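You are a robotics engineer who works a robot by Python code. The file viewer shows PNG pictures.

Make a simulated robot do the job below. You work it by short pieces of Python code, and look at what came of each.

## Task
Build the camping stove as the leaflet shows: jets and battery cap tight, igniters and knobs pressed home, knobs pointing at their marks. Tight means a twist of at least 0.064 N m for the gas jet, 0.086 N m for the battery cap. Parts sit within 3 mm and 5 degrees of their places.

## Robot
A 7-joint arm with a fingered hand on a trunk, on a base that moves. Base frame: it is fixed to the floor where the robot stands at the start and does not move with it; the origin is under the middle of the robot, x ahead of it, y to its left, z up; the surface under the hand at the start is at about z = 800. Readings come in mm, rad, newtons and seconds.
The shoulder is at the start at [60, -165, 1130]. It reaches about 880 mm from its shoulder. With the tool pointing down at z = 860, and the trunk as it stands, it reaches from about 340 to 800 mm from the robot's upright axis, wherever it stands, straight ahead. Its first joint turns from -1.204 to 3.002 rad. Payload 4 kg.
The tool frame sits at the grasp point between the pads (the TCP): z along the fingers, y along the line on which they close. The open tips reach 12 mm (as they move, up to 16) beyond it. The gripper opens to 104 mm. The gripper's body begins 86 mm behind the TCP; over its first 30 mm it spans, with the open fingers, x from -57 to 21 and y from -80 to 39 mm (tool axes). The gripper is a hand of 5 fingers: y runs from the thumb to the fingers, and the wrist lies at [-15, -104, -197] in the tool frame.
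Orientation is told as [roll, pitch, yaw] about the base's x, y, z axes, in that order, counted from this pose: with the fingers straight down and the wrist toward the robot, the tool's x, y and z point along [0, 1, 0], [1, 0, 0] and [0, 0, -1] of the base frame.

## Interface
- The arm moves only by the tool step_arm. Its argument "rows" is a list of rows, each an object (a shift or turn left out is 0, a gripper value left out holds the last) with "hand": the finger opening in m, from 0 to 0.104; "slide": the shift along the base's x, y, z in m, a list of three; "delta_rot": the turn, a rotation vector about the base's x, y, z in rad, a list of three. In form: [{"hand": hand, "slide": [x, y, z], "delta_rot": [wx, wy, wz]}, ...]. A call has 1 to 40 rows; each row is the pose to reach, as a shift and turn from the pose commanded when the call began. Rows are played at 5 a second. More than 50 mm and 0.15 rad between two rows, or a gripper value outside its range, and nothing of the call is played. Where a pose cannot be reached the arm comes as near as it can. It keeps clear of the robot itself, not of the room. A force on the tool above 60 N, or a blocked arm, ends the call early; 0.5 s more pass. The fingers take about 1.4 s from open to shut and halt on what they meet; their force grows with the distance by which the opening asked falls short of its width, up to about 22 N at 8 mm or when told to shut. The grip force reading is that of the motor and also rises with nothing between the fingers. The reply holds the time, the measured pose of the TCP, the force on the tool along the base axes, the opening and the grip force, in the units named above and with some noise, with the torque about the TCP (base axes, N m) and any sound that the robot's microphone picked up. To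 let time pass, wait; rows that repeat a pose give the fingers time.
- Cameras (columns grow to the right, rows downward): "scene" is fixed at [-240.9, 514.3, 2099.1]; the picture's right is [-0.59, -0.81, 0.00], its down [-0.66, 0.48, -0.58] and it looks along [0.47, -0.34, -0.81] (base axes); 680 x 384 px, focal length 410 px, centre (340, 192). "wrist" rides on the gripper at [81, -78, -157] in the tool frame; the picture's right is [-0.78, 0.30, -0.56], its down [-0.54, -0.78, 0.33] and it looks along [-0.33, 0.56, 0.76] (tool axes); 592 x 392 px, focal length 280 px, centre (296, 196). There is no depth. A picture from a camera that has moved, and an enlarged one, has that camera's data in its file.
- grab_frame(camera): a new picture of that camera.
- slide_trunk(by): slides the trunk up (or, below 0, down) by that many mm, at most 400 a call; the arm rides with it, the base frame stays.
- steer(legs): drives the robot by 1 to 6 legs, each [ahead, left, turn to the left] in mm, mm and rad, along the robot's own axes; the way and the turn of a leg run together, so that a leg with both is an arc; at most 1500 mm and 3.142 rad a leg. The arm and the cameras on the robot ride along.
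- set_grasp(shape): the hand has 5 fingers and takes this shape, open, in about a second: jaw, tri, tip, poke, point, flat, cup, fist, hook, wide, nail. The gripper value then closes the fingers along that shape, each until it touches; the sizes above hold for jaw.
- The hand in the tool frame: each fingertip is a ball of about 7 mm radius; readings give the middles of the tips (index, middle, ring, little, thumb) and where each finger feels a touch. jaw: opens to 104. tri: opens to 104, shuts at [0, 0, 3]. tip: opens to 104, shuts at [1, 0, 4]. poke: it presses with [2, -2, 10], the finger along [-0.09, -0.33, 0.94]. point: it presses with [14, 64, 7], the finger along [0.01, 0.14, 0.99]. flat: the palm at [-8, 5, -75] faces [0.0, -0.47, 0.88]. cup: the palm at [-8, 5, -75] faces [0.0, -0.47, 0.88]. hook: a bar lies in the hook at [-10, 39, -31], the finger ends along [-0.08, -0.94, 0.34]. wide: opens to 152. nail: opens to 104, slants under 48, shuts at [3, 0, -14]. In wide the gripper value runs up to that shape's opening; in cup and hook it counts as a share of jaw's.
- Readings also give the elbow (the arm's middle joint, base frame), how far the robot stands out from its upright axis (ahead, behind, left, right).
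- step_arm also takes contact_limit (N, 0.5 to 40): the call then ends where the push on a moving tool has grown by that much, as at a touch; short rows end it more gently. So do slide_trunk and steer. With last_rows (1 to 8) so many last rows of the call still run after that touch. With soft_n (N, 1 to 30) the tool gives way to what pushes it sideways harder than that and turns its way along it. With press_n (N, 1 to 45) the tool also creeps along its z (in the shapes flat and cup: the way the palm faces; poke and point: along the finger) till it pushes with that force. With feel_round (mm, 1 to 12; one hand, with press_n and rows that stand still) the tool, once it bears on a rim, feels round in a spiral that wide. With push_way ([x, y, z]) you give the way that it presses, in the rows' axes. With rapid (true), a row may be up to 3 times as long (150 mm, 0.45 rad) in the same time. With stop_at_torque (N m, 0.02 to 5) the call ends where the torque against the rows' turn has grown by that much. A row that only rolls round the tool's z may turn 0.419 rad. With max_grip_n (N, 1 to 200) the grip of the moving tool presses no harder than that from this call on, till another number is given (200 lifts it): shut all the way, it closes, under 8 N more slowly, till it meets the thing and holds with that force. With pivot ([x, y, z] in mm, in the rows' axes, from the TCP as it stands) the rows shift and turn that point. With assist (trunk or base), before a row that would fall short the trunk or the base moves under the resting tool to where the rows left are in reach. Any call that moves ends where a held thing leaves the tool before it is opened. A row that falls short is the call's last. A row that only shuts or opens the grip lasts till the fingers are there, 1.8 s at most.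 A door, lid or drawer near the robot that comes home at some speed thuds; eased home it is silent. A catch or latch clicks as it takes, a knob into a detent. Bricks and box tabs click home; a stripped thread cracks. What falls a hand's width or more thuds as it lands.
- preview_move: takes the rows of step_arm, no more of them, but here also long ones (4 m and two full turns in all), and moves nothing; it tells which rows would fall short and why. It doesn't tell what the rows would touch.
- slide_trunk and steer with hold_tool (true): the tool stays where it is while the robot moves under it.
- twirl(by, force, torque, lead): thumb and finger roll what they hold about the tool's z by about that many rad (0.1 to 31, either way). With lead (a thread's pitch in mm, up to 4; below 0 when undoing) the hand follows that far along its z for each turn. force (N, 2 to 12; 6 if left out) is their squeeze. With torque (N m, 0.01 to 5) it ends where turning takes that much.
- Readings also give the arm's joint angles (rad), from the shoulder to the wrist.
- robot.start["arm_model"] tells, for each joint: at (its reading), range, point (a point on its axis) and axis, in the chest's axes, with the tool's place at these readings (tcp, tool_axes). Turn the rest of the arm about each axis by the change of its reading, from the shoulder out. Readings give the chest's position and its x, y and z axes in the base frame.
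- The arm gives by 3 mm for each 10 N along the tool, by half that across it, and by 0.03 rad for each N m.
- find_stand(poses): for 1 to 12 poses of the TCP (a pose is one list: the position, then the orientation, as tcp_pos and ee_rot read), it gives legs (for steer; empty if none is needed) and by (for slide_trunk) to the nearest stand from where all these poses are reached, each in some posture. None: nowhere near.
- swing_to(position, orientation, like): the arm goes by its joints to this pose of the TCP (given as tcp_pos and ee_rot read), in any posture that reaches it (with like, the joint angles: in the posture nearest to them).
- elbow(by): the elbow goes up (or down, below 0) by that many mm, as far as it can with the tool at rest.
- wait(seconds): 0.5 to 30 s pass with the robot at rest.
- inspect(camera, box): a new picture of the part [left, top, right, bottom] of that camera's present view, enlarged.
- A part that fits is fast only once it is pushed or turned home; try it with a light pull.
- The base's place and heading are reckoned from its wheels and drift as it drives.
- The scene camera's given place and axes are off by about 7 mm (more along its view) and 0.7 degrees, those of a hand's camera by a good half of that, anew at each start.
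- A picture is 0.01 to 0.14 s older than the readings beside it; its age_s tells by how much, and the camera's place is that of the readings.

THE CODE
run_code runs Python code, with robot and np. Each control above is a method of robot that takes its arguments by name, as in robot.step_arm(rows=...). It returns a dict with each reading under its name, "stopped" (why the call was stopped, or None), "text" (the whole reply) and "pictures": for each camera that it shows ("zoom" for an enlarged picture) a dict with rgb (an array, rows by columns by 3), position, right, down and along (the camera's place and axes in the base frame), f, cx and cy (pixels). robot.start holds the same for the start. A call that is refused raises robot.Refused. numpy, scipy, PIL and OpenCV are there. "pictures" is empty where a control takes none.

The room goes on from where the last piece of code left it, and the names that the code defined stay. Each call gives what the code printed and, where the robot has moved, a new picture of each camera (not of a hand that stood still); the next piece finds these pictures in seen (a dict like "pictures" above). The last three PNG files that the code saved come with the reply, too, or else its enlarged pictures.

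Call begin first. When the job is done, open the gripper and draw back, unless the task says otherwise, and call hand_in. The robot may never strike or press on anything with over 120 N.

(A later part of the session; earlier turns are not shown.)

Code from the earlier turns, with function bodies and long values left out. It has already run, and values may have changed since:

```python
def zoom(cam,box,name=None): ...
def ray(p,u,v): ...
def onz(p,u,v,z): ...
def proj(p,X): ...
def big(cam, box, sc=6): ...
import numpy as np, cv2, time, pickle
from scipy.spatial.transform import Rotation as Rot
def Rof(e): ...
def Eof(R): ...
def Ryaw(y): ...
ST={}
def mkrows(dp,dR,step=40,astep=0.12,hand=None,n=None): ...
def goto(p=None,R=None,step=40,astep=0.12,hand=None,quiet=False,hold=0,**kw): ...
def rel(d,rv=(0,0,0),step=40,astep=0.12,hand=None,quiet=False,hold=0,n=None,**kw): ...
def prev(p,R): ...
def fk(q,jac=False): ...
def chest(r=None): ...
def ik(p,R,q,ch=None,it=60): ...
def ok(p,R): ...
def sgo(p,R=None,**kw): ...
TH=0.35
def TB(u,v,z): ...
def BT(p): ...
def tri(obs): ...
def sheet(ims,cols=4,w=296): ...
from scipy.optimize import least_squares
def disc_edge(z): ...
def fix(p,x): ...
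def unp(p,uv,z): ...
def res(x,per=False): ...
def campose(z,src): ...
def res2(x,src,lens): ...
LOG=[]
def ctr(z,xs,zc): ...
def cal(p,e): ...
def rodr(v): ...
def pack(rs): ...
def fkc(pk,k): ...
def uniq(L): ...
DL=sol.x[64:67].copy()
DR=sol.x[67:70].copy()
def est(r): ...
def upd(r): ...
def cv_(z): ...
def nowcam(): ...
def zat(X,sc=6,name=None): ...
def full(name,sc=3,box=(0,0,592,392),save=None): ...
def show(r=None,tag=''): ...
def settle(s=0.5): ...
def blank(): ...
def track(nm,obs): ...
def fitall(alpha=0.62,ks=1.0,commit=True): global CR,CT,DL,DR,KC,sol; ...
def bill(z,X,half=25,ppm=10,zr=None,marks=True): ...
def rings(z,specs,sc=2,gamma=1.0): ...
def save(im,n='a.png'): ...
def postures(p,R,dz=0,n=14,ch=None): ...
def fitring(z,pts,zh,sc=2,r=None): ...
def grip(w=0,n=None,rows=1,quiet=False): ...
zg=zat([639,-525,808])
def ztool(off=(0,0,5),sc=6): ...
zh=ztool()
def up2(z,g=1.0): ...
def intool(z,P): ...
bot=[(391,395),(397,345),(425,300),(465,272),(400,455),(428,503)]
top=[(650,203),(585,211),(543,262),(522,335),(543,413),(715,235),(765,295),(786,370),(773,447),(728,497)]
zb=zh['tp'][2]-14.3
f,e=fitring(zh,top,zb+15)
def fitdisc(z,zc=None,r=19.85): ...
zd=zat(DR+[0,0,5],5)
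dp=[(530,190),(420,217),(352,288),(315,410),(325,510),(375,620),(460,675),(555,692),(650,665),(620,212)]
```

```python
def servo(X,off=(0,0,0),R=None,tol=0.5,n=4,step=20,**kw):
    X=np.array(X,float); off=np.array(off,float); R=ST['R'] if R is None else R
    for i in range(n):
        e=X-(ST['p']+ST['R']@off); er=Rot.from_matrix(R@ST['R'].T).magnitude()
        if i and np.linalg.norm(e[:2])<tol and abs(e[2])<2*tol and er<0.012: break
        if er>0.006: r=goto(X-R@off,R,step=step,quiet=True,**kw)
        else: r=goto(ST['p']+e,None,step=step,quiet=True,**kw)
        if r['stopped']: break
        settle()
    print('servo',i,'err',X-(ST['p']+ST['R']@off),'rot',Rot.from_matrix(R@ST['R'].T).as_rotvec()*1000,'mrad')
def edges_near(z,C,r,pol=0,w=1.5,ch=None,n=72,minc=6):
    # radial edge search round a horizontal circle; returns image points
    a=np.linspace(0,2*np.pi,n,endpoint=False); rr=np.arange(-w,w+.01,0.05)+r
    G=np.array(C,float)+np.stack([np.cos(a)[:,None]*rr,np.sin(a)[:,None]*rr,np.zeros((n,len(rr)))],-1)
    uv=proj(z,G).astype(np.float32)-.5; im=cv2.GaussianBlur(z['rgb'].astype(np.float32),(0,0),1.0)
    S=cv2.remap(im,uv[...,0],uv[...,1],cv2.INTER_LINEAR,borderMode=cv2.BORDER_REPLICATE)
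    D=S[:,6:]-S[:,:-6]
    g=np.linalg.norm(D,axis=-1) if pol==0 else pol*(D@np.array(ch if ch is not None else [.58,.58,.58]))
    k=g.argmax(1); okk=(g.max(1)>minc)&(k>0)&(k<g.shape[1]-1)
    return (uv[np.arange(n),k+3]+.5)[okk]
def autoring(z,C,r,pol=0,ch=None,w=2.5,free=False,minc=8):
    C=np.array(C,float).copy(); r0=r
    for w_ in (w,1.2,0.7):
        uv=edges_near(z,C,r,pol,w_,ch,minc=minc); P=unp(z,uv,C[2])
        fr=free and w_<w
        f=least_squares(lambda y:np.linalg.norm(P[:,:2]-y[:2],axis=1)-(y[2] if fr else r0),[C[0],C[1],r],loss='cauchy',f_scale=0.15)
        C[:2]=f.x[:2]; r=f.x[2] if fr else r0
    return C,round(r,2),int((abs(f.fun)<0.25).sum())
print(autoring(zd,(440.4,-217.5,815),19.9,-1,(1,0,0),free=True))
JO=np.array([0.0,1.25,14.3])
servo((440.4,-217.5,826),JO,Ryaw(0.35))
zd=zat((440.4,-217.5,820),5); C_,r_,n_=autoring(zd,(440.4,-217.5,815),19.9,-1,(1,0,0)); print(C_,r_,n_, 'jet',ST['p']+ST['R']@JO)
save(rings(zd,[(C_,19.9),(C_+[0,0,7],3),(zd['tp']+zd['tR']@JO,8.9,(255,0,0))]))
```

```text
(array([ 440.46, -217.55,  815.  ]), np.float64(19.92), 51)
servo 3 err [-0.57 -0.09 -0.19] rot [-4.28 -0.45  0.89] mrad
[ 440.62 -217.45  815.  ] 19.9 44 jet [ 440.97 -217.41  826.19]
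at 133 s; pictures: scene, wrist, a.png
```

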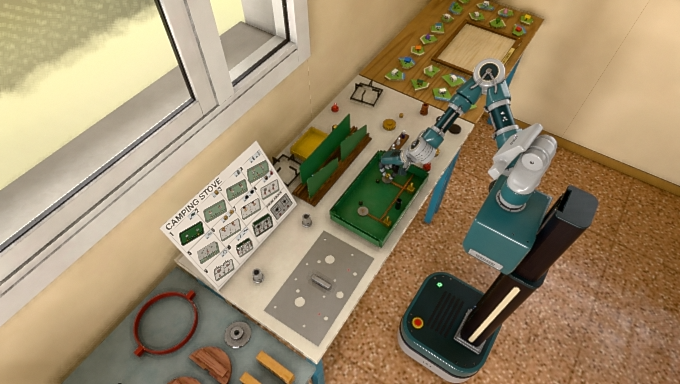

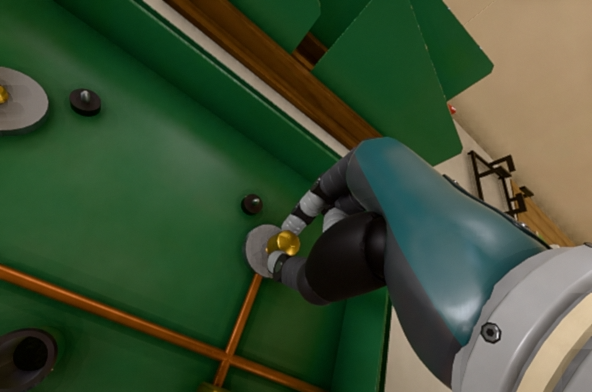

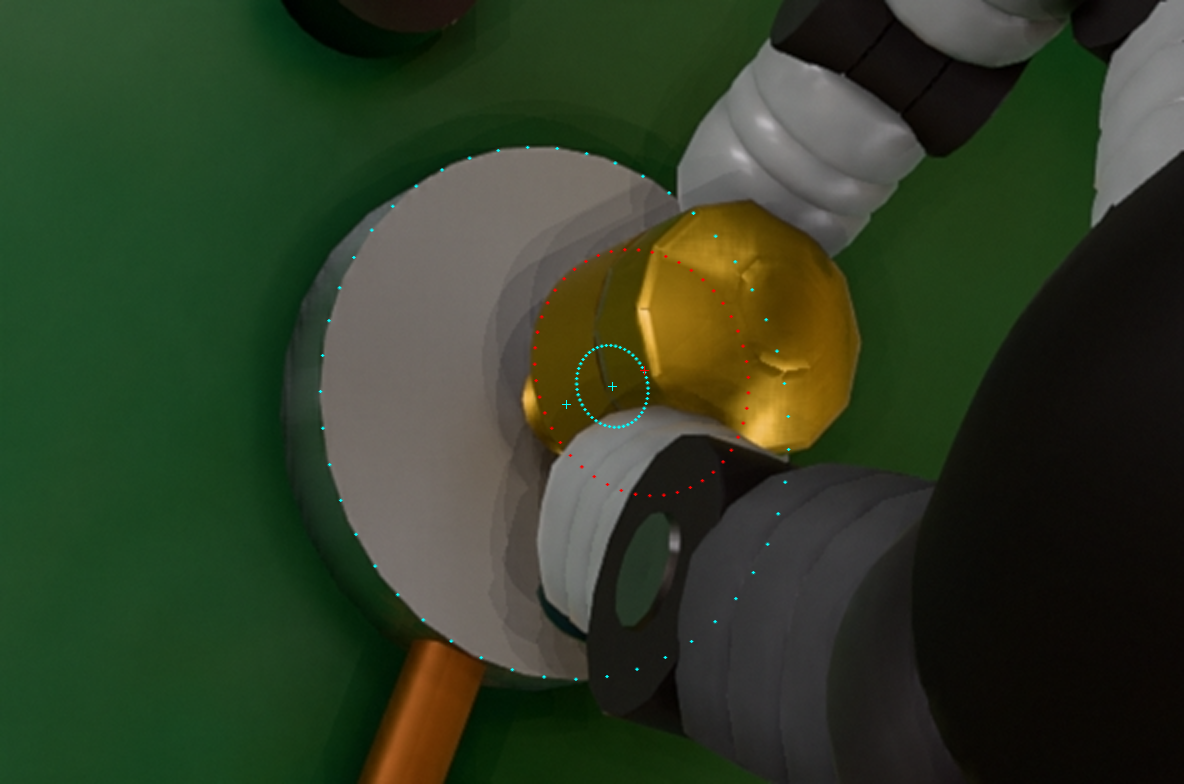

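```python
r=rel((-0.3,0,-12),step=0.7,contact_limit=2.5); settle(); show(); print('jet',ST['p']+ST['R']@JO)
zd=zat((440.4,-217.5,820),5); C_,r_,n_=autoring(zd,(440.4,-217.5,815),19.9,-1,(1,0,0)); print(C_,r_,n_)
save(rings(zd,[(C_,19.9),(zd['tp']+zd['tR']@JO,8.9,(255,0,0)),(zd['tp']+zd['tR']@JO+[0,0,15],8.9,(255,0,0))]))
```

```text
t 135.5 p [ 439.8 -218.3  833.7] e [ 0.   -0.    0.35] raw [441.5, -217.7, 834.4] F [0.5, 0.3, -1.9] T [0.01, -0.01, 0.01] w 14.5 g 10.0 stop: stopped in row 11: the force on the tool changed by as much as was asked; the commanded pose now lies on the row's line, as far along as the tool got
    | touch: [[0.1, 10.1, 3.2], -, -, -, [0.9, -7.7, 3.4]]
    | stopped in row 11: the force on the tool changed by as much as was asked; the commanded pose now lies on the row's line, as far along as the tool got
 t 136.0 p [ 439.8 -218.2  833.7] e [ 0.   -0.    0.35] raw [441.4, -217.5, 834.4] F [0.9, 0.02, -1.87] T [0.0, 0.0, 0.0] w 14.4 g 10.4 stop: None
    | touch: [[0.2, 9.5, 4.2], -, -, -, [-0.7, -7.6, 2.8]]
jet [ 440.99 -217.75  819.4 ]
[ 441.12 -217.81  815.  ] 19.9 42
at 136 s; pictures: scene, wrist, a.png
```

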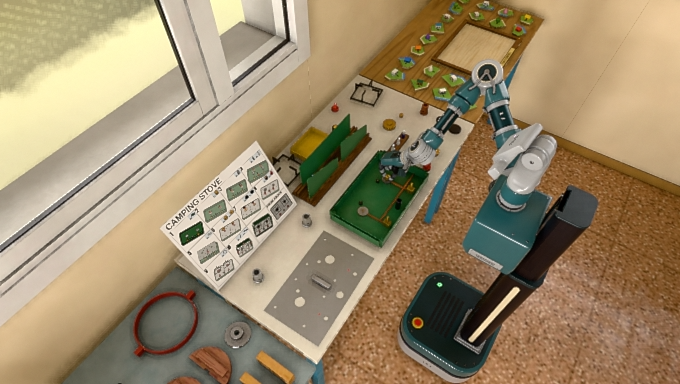

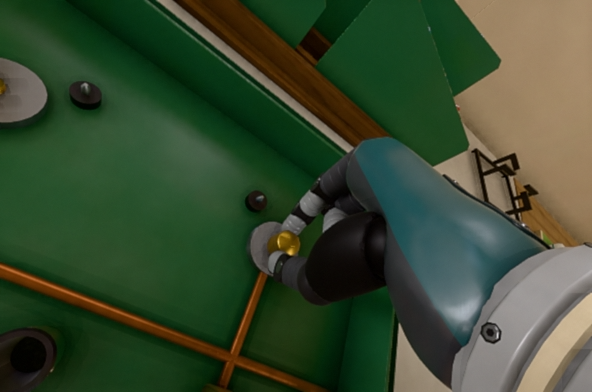

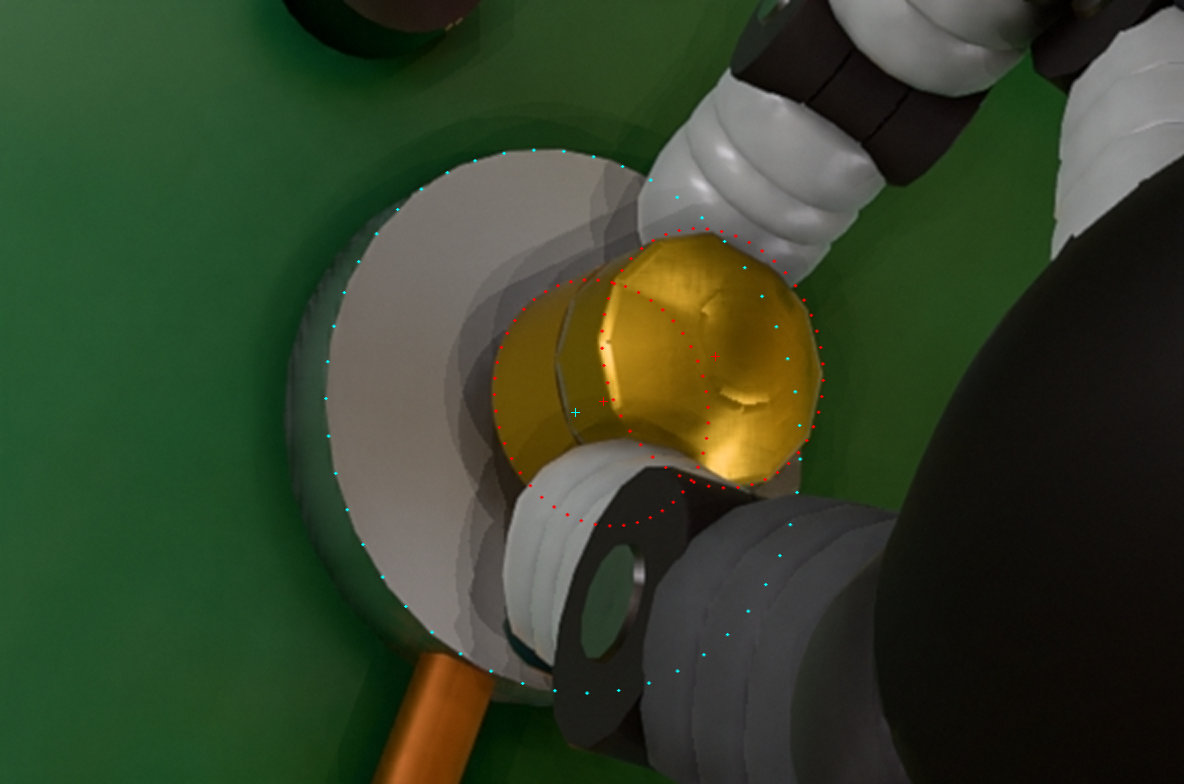

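```python
r=upd(robot.twirl(by=3.14,force=8,torque=0.09,lead=1.5)); show(); print({k:v for k,v in r.items() if k not in LOG[0] and k!='pictures'})
settle(); show()
zd=zat((440.4,-217.5,820),5); C_,r_,n_=autoring(zd,(440.4,-217.5,815),19.9,-1,(1,0,0)); print(C_,r_,n_)
save(rings(zd,[(C_,19.9),(C_+[0,0,4.4],8.9,(255,0,0)),(C_+[0,0,19.4],8.9,(255,0,0))]))
```

```text
t 146.8 p [ 438.9 -218.2  833. ] e [0.   0.   0.35] raw [441.2, -217.3, 834.3] F [-0.3, 0.1, 0.3] T [0.0, -0.01, -0.03] w 19.6 g 0.0 stop: None
    | fingers rolled: 3.281
    | strokes: 5
{'fingers rolled': 3.281, 'strokes': 5}
 t 147.3 p [ 439.4 -218.1  833.9] e [ 0.   -0.    0.35] raw [441.2, -217.4, 834.4] F [-0.48, 0.39, 0.0] T [0.03, -0.05, -0.01] w 22.0 g 0.1 stop: None
[ 441.11 -217.83  815.  ] 19.9 42
at 147 s; pictures: scene, wrist, a.png
```

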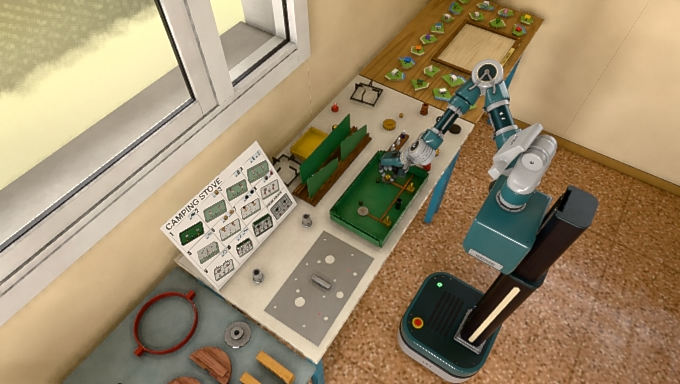

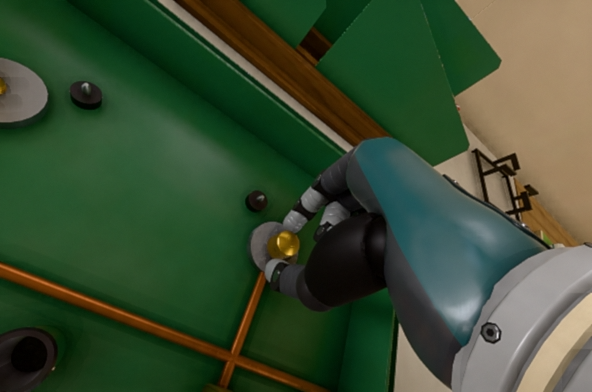

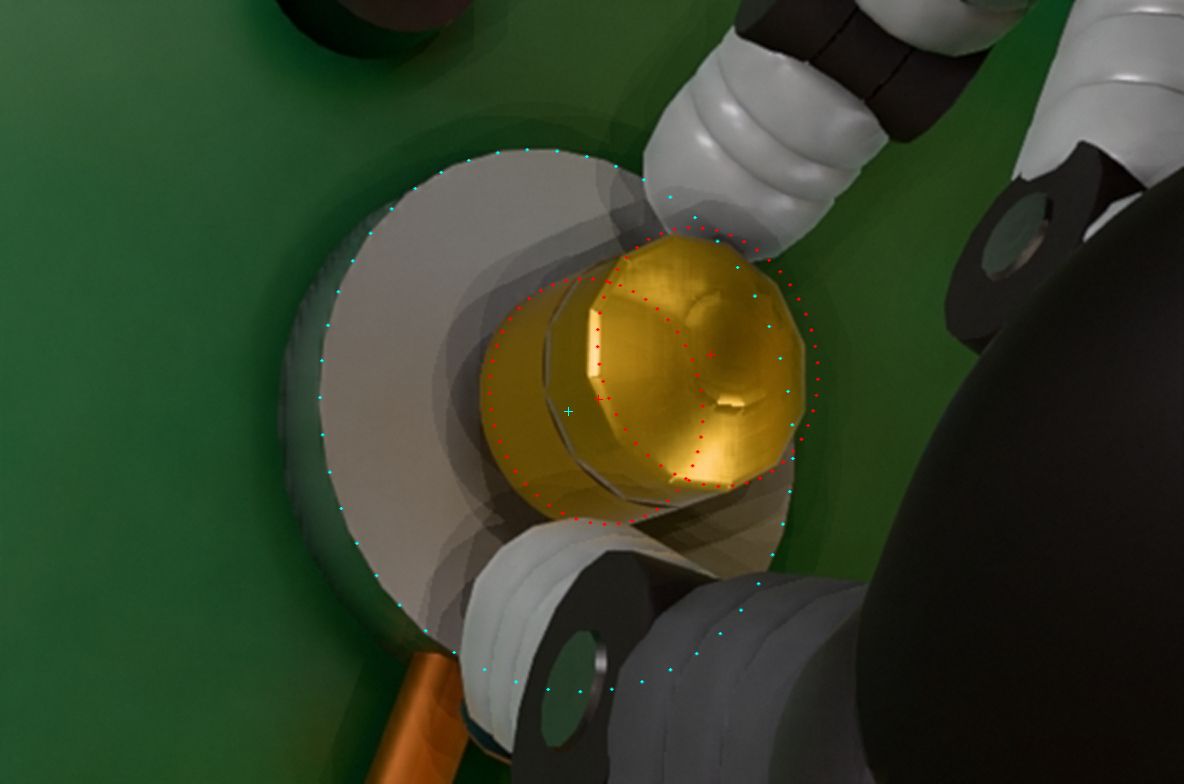

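```python
rel((0,0,-1.7),quiet=True)
r=upd(robot.twirl(by=6.3,force=8,torque=0.09,lead=2)); show()
settle(); show()
zd=zat((440.4,-217.5,820),5); C_,r_,n_=autoring(zd,(440.4,-217.5,815),19.9,-1,(1,0,0)); print(C_,r_,n_)
save(rings(zd,[(C_,19.9),(C_+[0,0,0],8.9,(255,0,0)),(C_+[0,0,15],8.9,(255,0,0))]))
```

```text
t 166.8 p [ 439.4 -217.7  830.2] e [ 0.   -0.    0.35] raw [442.6, -218.0, 830.4] F [-0.06, -0.61, 0.48] T [0.0, -0.01, -0.05] w 23.1 g 0.0 stop: None
    | fingers rolled: 6.336
    | strokes: 8
 t 167.3 p [ 439.4 -217.7  830.2] e [ 0.   -0.    0.35] raw [442.6, -218.0, 830.4] F [-0.18, -0.12, -0.05] T [0.01, 0.0, 0.0] w 20.5 g 0.0 stop: None
[ 441.4  -217.66  815.  ] 19.9 39
at 167 s; pictures: scene, wrist, a.png
```

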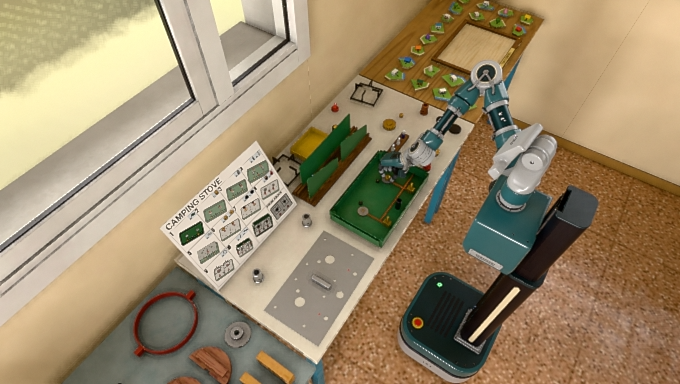

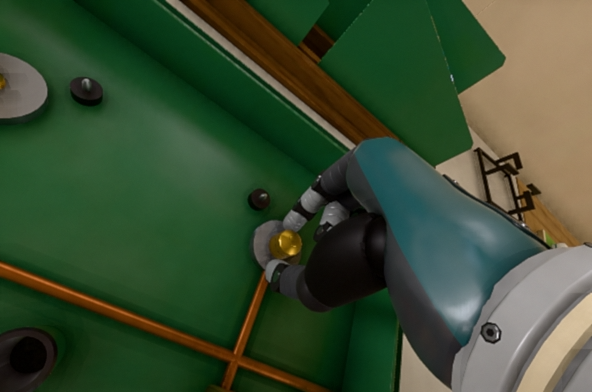

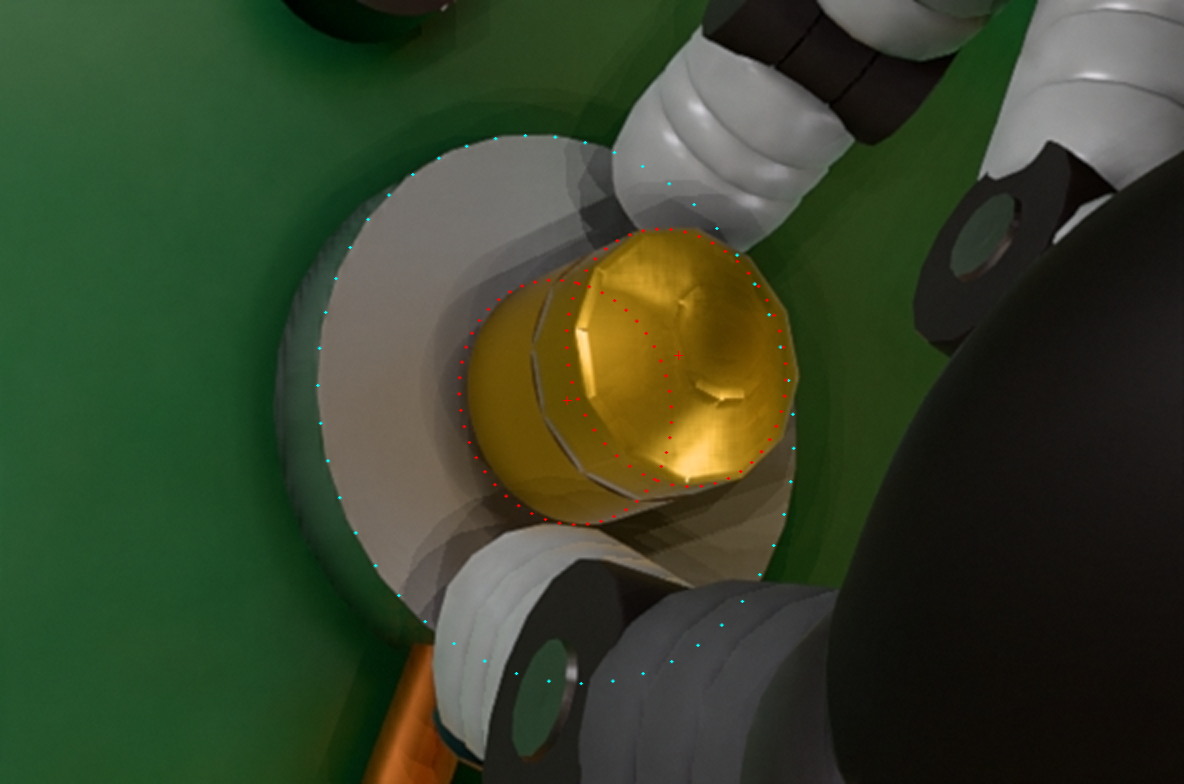

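```python
r=upd(robot.twirl(by=6.3,force=8,torque=0.09,lead=2)); show()
settle(); show()
zd=zat((440.4,-217.5,820),5); C_,r_,n_=autoring(zd,(440.4,-217.5,815),19.9,-1,(1,0,0)); print(C_,r_,n_)
save(rings(zd,[(C_,19.9),(C_+[0,0,0],8.9,(255,0,0)),(C_+[0,0,15],8.9,(255,0,0))]))
```

```text
t 219.9 p [ 443.4 -216.3  827.2] e [ 0.01 -0.02  0.38] raw [446.6, -215.6, 827.6] F [-0.13, -0.3, 3.12] T [-0.03, 0.05, 0.01] w 29.0 g 0.1 stop: None
    | touch: [-, -, -, -, [-0.4, -26.5, 12.3]]
    | fingers rolled: 6.301
    | strokes: 10
 t 220.4 p [ 443.3 -216.3  826.4] e [ 0.01 -0.02  0.38] raw [446.6, -215.6, 827.3] F [-0.48, -0.07, 1.67] T [0.02, 0.04, -0.01] w 30.0 g 0.1 stop: None
    | touch: [-, -, -, -, [-0.7, -25.7, 12.1]]
[ 441.08 -217.43  815.  ] 19.9 51
at 220 s; pictures: scene, wrist, a.png
```

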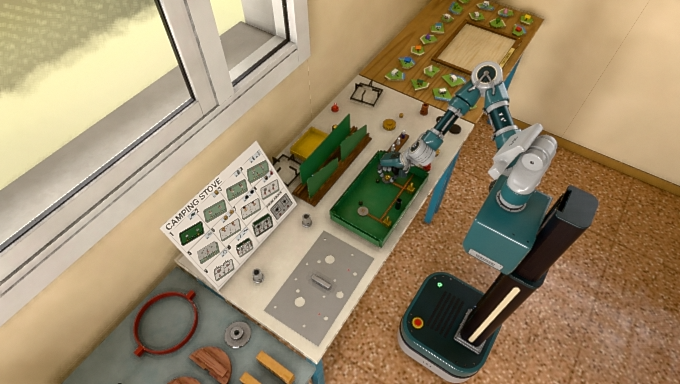

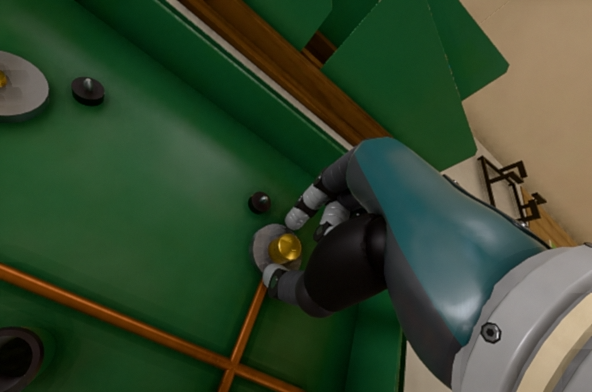

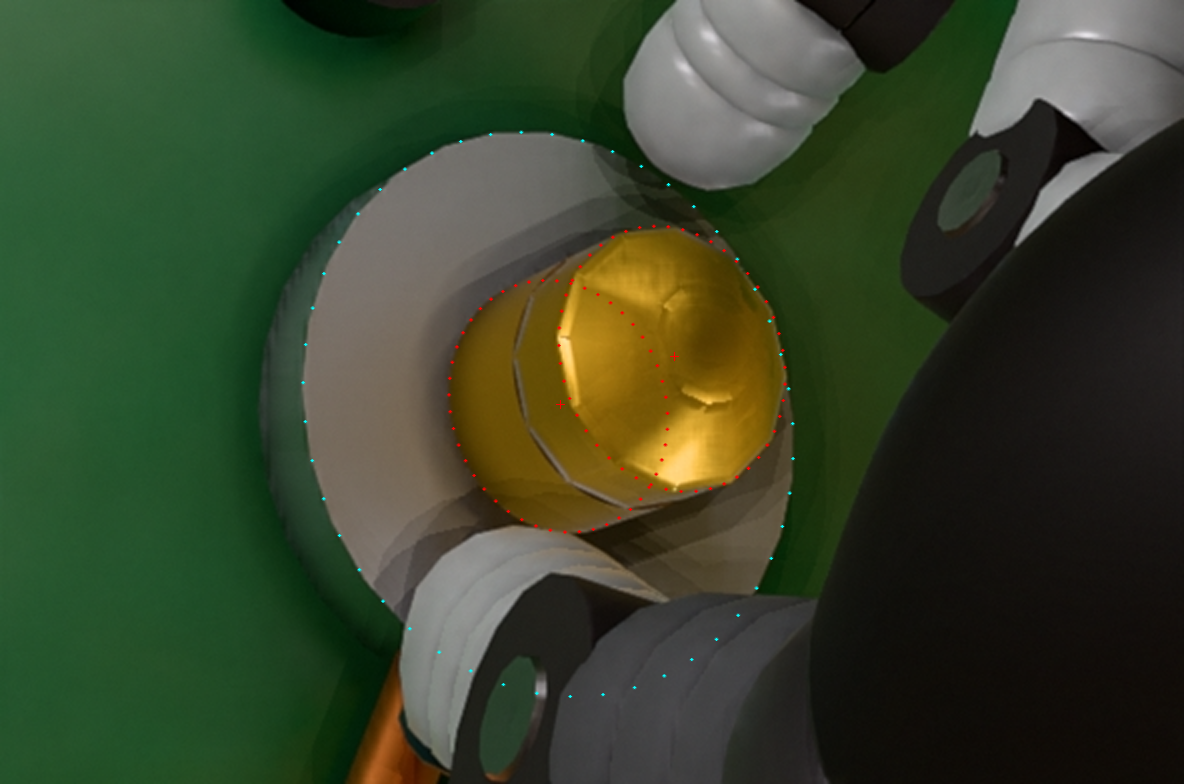

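```python
JR=np.array([441.1,-217.5,815])
rel((0,0,3),quiet=True)
servo(JR+[0,0,15],(0.1,1.1,0),Ryaw(0.35))
def ft(n=6):
    Fs=[];Ts=[]
    for i in range(n):
        r=settle(); Fs.append(r['mean force']); Ts.append(r['torque'])
    return np.mean(Fs,0),np.mean(Ts,0),np.std(Ts,0)[2]
np.set_printoptions(precision=3)
print('open',ft(8))
grip(0,14); print('shut',ft(8))
z0=zat(JR+[0,0,8]); ims=[z0['rgb']]
for i in range(4):
    r=rel((0,0,0),(0,0,-0.05),quiet=True,pivot=list(ST['R']@[0.1,1.1,0])); f=ft(6); print(i,Eof(ST['R'])[2],f,ST['r']['fingertips'][0],ST['r']['fingertips'][4])
    ims.append(zat(JR+[0,0,8])['rgb'])
    if abs(f[1][2])>0.085: break
save(sheet(ims,3,500))
```

```text
servo 3 err [-0.3   0.24  0.79] rot [ 0.23 -4.92 -1.44] mrad
open (array([0.044, 0.024, 0.055]), array([-0.004,  0.004,  0.005]), np.float64(0.0206155281280883))
 t 231.1 p [ 440.7 -218.6  829.2] e [-0.     0.004  0.35 ] raw [444.3, -218.6, 830.5] F [-0.31, -0.17, 0.07] T [0.0, 0.01, -0.02] w 13.8 g 13.8 stop: None
    | touch: [[0.6, 9.1, 4.1], -, -, -, [0.6, -9.1, 2.9]]
    tips [1.7, 12.7, 4.6] [0.2, -14.1, 2.7]
shut (array([-0.509, -0.275, -0.035]), array([-0.01,  0.  ,  0.01]), np.float64(0.019999999999999997))
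0 0.29933068613532815 (array([-1.447,  0.345,  0.023]), array([-0.01 , -0.   ,  0.033]), np.float64(0.020548046676563257)) [1.7, 12.7, 4.6] [0.2, -14.1, 2.7]
1 0.25942155109380494 (array([-1.795, -0.073,  0.017]), array([0.   , 0.015, 0.055]), np.float64(0.009574271077563382)) [1.7, 12.7, 4.6] [-0.8, -14.0, 3.1]
2 0.20760342227896567 (array([-1.89 , -1.952,  0.073]), array([-0.003, -0.002,  0.073]), np.float64(0.020548046676563254)) [1.7, 12.7, 4.6] [-0.8, -14.0, 3.1]
3 0.1575829013062417 (array([-2.108, -2.77 ,  0.135]), array([ 0.003, -0.005,  0.098]), np.float64(0.018633899812498248)) [1.7, 12.7, 4.6] [0.8, -13.6, 3.7]
at 249 s; pictures: scene, wrist, a.png
```

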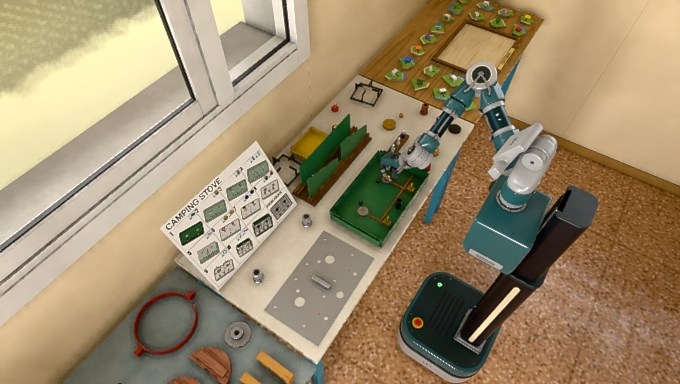

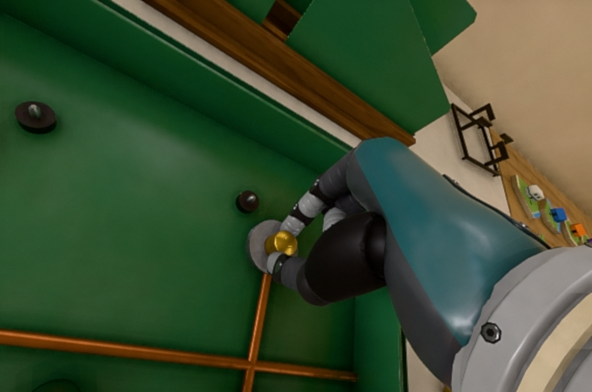

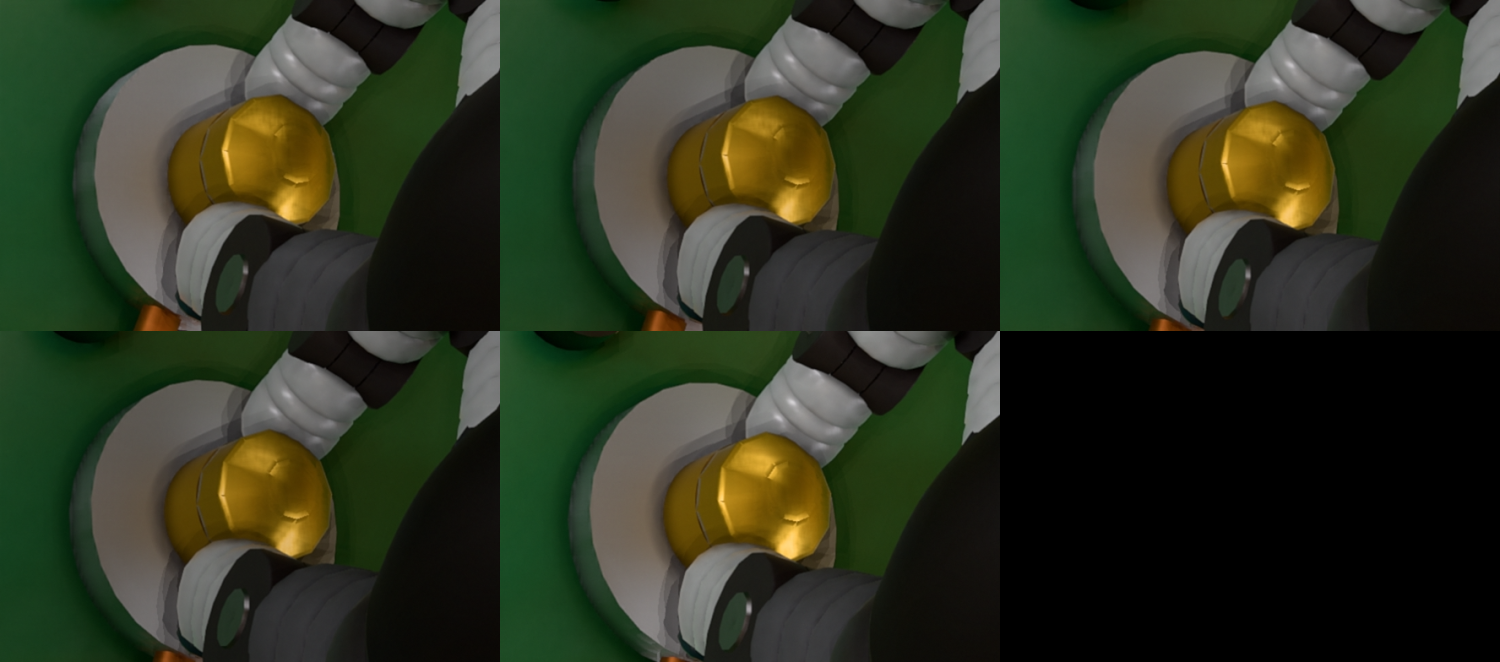

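```python
print(ft(16))
def ortho(z,C,half=15,ppm=15,th=None,g=1.0):
    th=TH if th is None else th
    half=(half,half) if np.isscalar(half) else half
    a=(np.arange(int(2*half[0]*ppm))+.5)/ppm-half[0]; b=(np.arange(int(2*half[1]*ppm))+.5)/ppm-half[1]
    U=np.array([np.cos(th),np.sin(th),0]); Vv=np.array([-np.sin(th),np.cos(th),0])
    G=np.array(C,float)-a[None,:,None]*Vv-b[:,None,None]*U
    uv=proj(z,G).astype(np.float32)-.5
    im=cv2.remap(z['rgb'],uv[...,0],uv[...,1],cv2.INTER_CUBIC)
    if g!=1: im=(255*(im/255.)**g).astype(np.uint8)
    return np.ascontiguousarray(im)
z1=zat(JR+[0,0,8])
save(np.hstack([ortho(z0,JR+[0,0,15]),ortho(z1,JR+[0,0,15])]))
```

```text
(array([-2.173, -3.181, -0.019]), array([-0.007, -0.007,  0.104]), np.float64(0.02060605190229317))
at 257 s; pictures: scene, wrist, a.png
```

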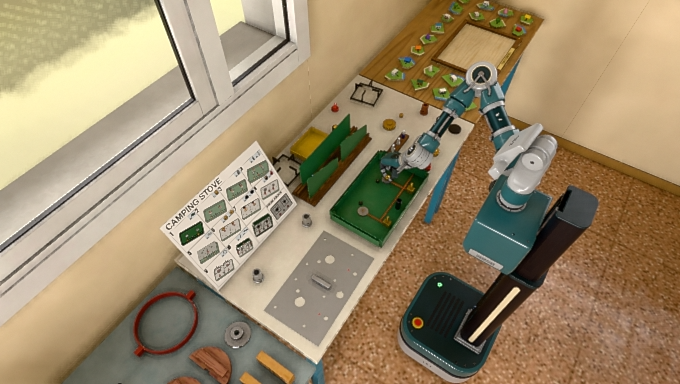

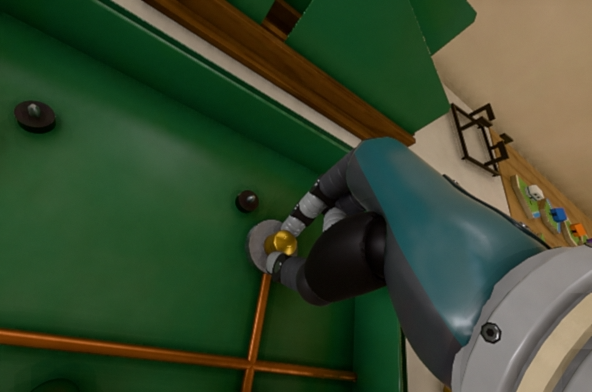

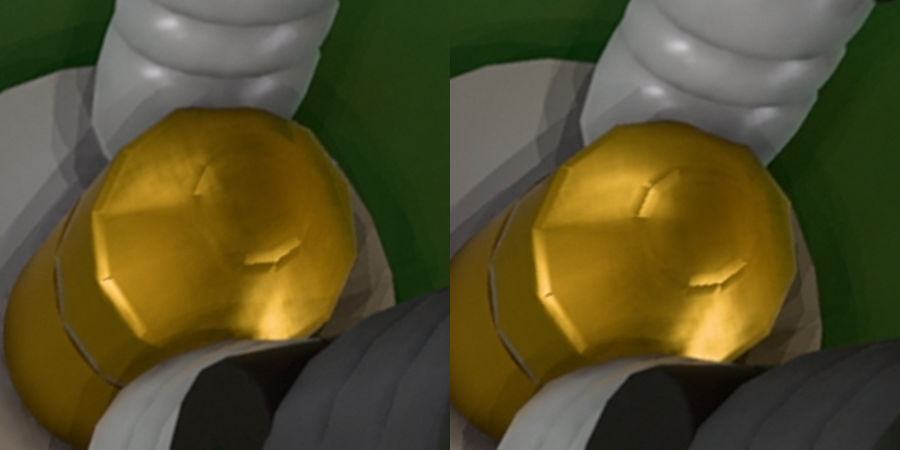

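```python
np.set_printoptions(precision=2)
grip(34,quiet=True); settle(); show()
rel((0,0,30),step=15,quiet=True); sgo((441,-217.5,920),Ryaw(0.35),quiet=True)
JA=np.array([685.5,-503,800.])
sgo((JA[0],JA[1],920),Ryaw(0.35),quiet=True)
sgo((JA[0],JA[1],850),Ryaw(0.35),quiet=True); settle(); show()
zA=zat(JA+[0,0,8]); C_,r_,n_=autoring(zA,JA+[0,0,15],8.75,-1,(0.7,0,-1),free=True); print(C_,r_,n_)
save(rings(zA,[(C_,8.8),(C_-[0,0,15],8.9)]))
```

```text
t 259.7 p [ 441.1 -220.3  828.7] e [-0.    0.01  0.15] raw [443.6, -219.5, 829.4] F [0.01, 0.23, -0.4] T [-0.01, 0.0, 0.02] w 34.9 g 0.1 stop: None
 t 266.0 p [ 684.7 -502.5  848.8] e [ 0.   -0.    0.36] raw [689.1, -501.5, 850.6] F [0.3, -0.01, -0.35] T [0.0, 0.0, 0.01] w 34.9 g 0.0 stop: None
[ 682.41 -503.07  815.  ] 8.75 57
at 266 s; pictures: scene, wrist, a.png
```

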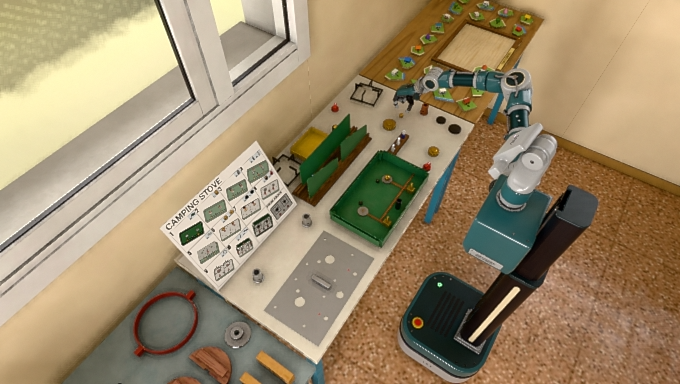

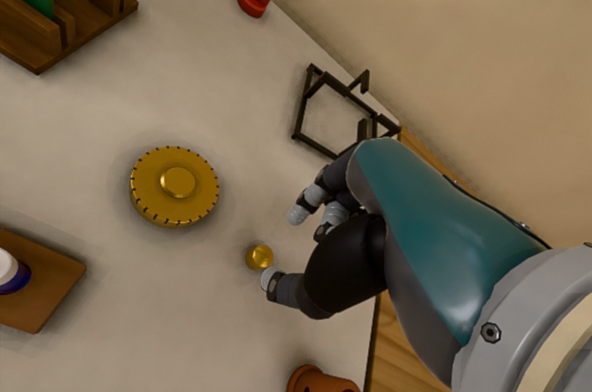

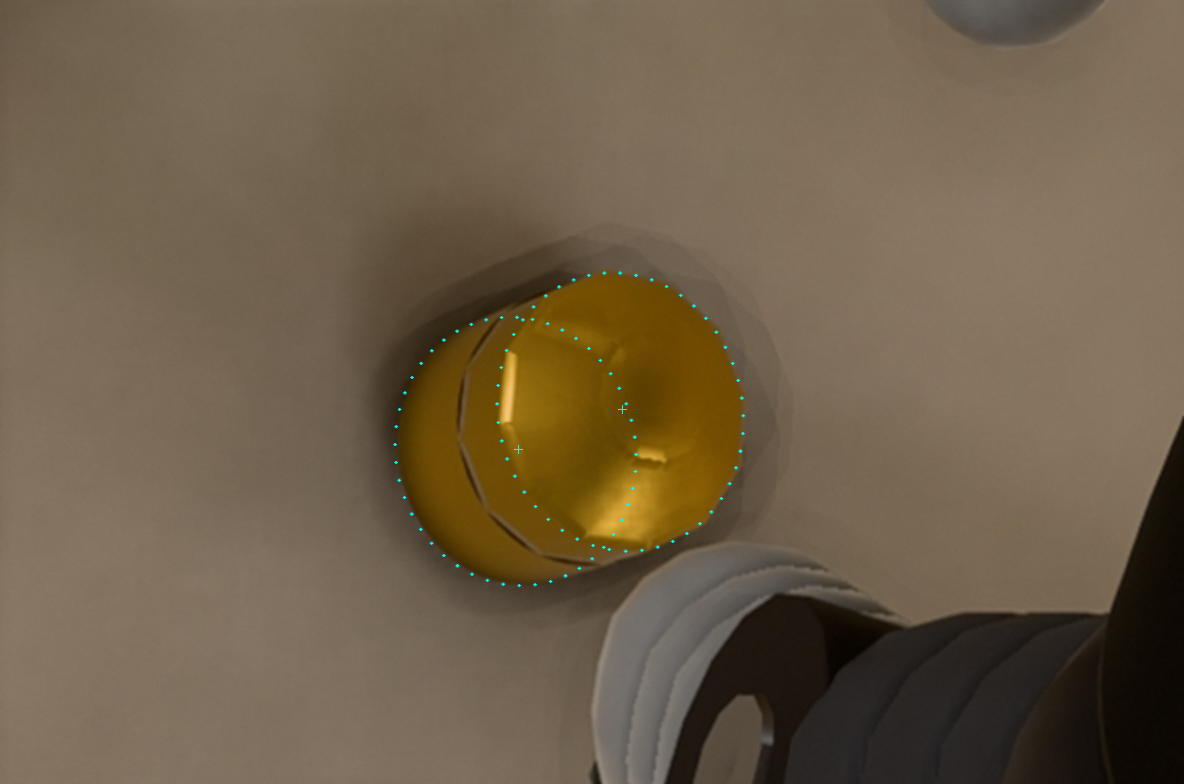

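```python
PC=np.array([0.1,1.1,0])
servo((682.6,-503.1,814.5),PC,Ryaw(0.35),step=12,n=3)
zA=zat(JA+[0,0,8]); C_,r_,n_=autoring(zA,(682.5,-503.1,815),8.75,-1,(0.7,0,-1),free=True); print(C_,r_,n_,intool(zA,C_))
assert np.linalg.norm(intool(zA,C_)[:2]-PC[:2])<1.5
grip(0,10); zg0=ST['p'][2]
rel((0,0,30),step=8); settle(); show()
zh=ztool(); C_,r_,n_=autoring(zh,zh['tp']+zh['tR']@[0,1.2,zg0-815],8.75,-1,(0.7,0,-1)); print(intool(zh,C_),n_)
save(rings(zh,[(C_,8.8),(C_-[0,0,15],8.9)]))
```

```text
servo 2 err [-0.1   0.88 -0.23] rot [ 0.95  1.31 -5.12] mrad
[ 682.26 -504.11  815.  ] 8.75 58 [ 0.13  0.64 -0.27]
 t 271.8 p [ 682.3 -503.4  815.3] e [-0.   -0.    0.35] raw [685.6, -502.8, 815.2] F [-0.01, 0.0, 0.07] T [0.0, 0.02, 0.02] w 13.4 g 10.4 stop: None
    | touch: [[0.4, 8.5, 4.5], -, -, -, [-0.3, -9.1, 2.4]]
    tips [0.8, 12.5, 3.5] [-0.2, -14.2, 3.1]
 t 273.1 p [ 681.6 -502.8  844.7] e [ 0.   -0.    0.35] raw [685.0, -500.8, 845.2] F [-0.3, -0.5, -0.2] T [-0.03, 0.02, 0.01] w 12.7 g 9.9 stop: None
    | touch: [[0.8, 8.3, 4.1], -, -, -, [1.1, -9.5, 3.4]]
 t 273.6 p [ 681.6 -502.8  844.6] e [ 0.   -0.    0.35] raw [685.2, -500.6, 845.3] F [-0.05, 0.36, 0.0] T [0.02, 0.02, 0.0] w 12.7 g 10.0 stop: None
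    | touch: [[0.5, 9.4, 4.3], -, -, -, [1.1, -9.0, 2.7]]
[-0.24 -0.07  0.26] 42
at 274 s; pictures: scene, wrist, a.png
```

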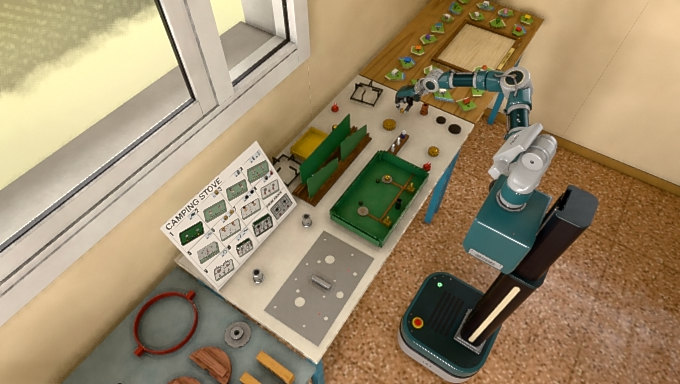

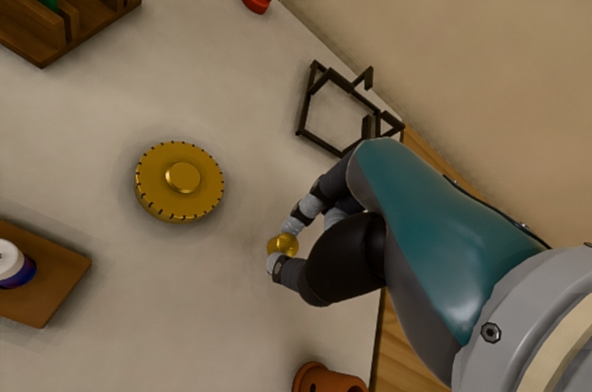

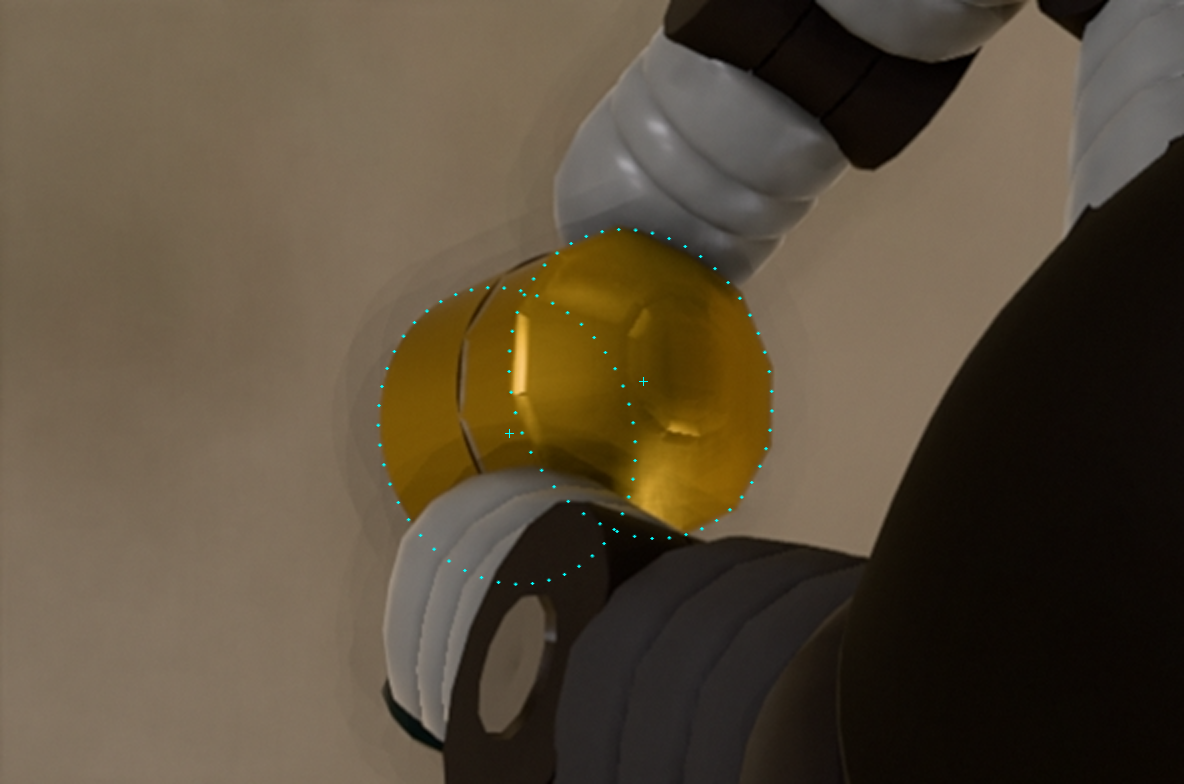

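```python
JO=np.array([-0.2,-0.07,15.2])
sgo((682,-503,930),quiet=True)
sgo(TB(345,-420,930),Ryaw(0.35),quiet=True)
r=upd(robot.steer(legs=[[0,230,0]])); show(); print(r['robot x, y, heading'],r['joint angles'])
sgo((DL[0],DL[1],930),Ryaw(0.35),quiet=True)
sgo((DL[0],DL[1],862),Ryaw(0.35)); settle(); show(); print(ST['r']['joint angles'])
zd=zat(DL+[0,0,5],5); C_,r_,n_=autoring(zd,(DL[0],DL[1],815),19.9,-1,(1,0,0),w=5,free=True); print(C_,r_,n_)
save(rings(zd,[(C_,19.9),(C_+[0,0,7],3),(zd['tp']+zd['tR']@JO,8.9,(255,0,0))]))
```

```text
t 278.9 p [393.8 -59.6 929.4] e [ 0.   -0.    0.35] raw [389.6, -58.5, 929.9] F [0.2, -0.3, 0.1] T [0.01, 0.05, 0.01] w 12.6 g 10.1 stop: None
    | touch: [[1.4, 9.7, 3.9], -, -, -, [1.1, -9.6, 2.7]]
[-122.2, -62.2, 0.348] [-0.534, 2.349, 0.473, 2.244, 1.236, -0.777, 1.44]
 t 281.1 p [377.7 -49.6 861.4] e [-0.    0.01  0.36] raw [375.2, -50.2, 863.3] F [0.0, 1.0, -0.4] T [-0.03, 0.0, 0.0] w 12.6 g 10.4 stop: None
    | touch: [[1.3, 8.9, 4.2], -, -, -, [0.9, -8.5, 3.1]]
 t 281.6 p [378.9 -49.5 862.6] e [-0.    0.    0.36] raw [375.3, -50.2, 863.6] F [0.06, 0.21, -0.66] T [-0.03, 0.02, 0.02] w 12.6 g 9.8 stop: None
    | touch: [[-0.3, 8.5, 3.4], -, -, -, [1.0, -8.6, 3.7]]
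[-0.773, 2.342, 0.534, 2.288, 0.932, -0.836, 1.672]
[382.18 -48.77 815.  ] 20.04 52
at 282 s; pictures: scene, wrist, a.png
```

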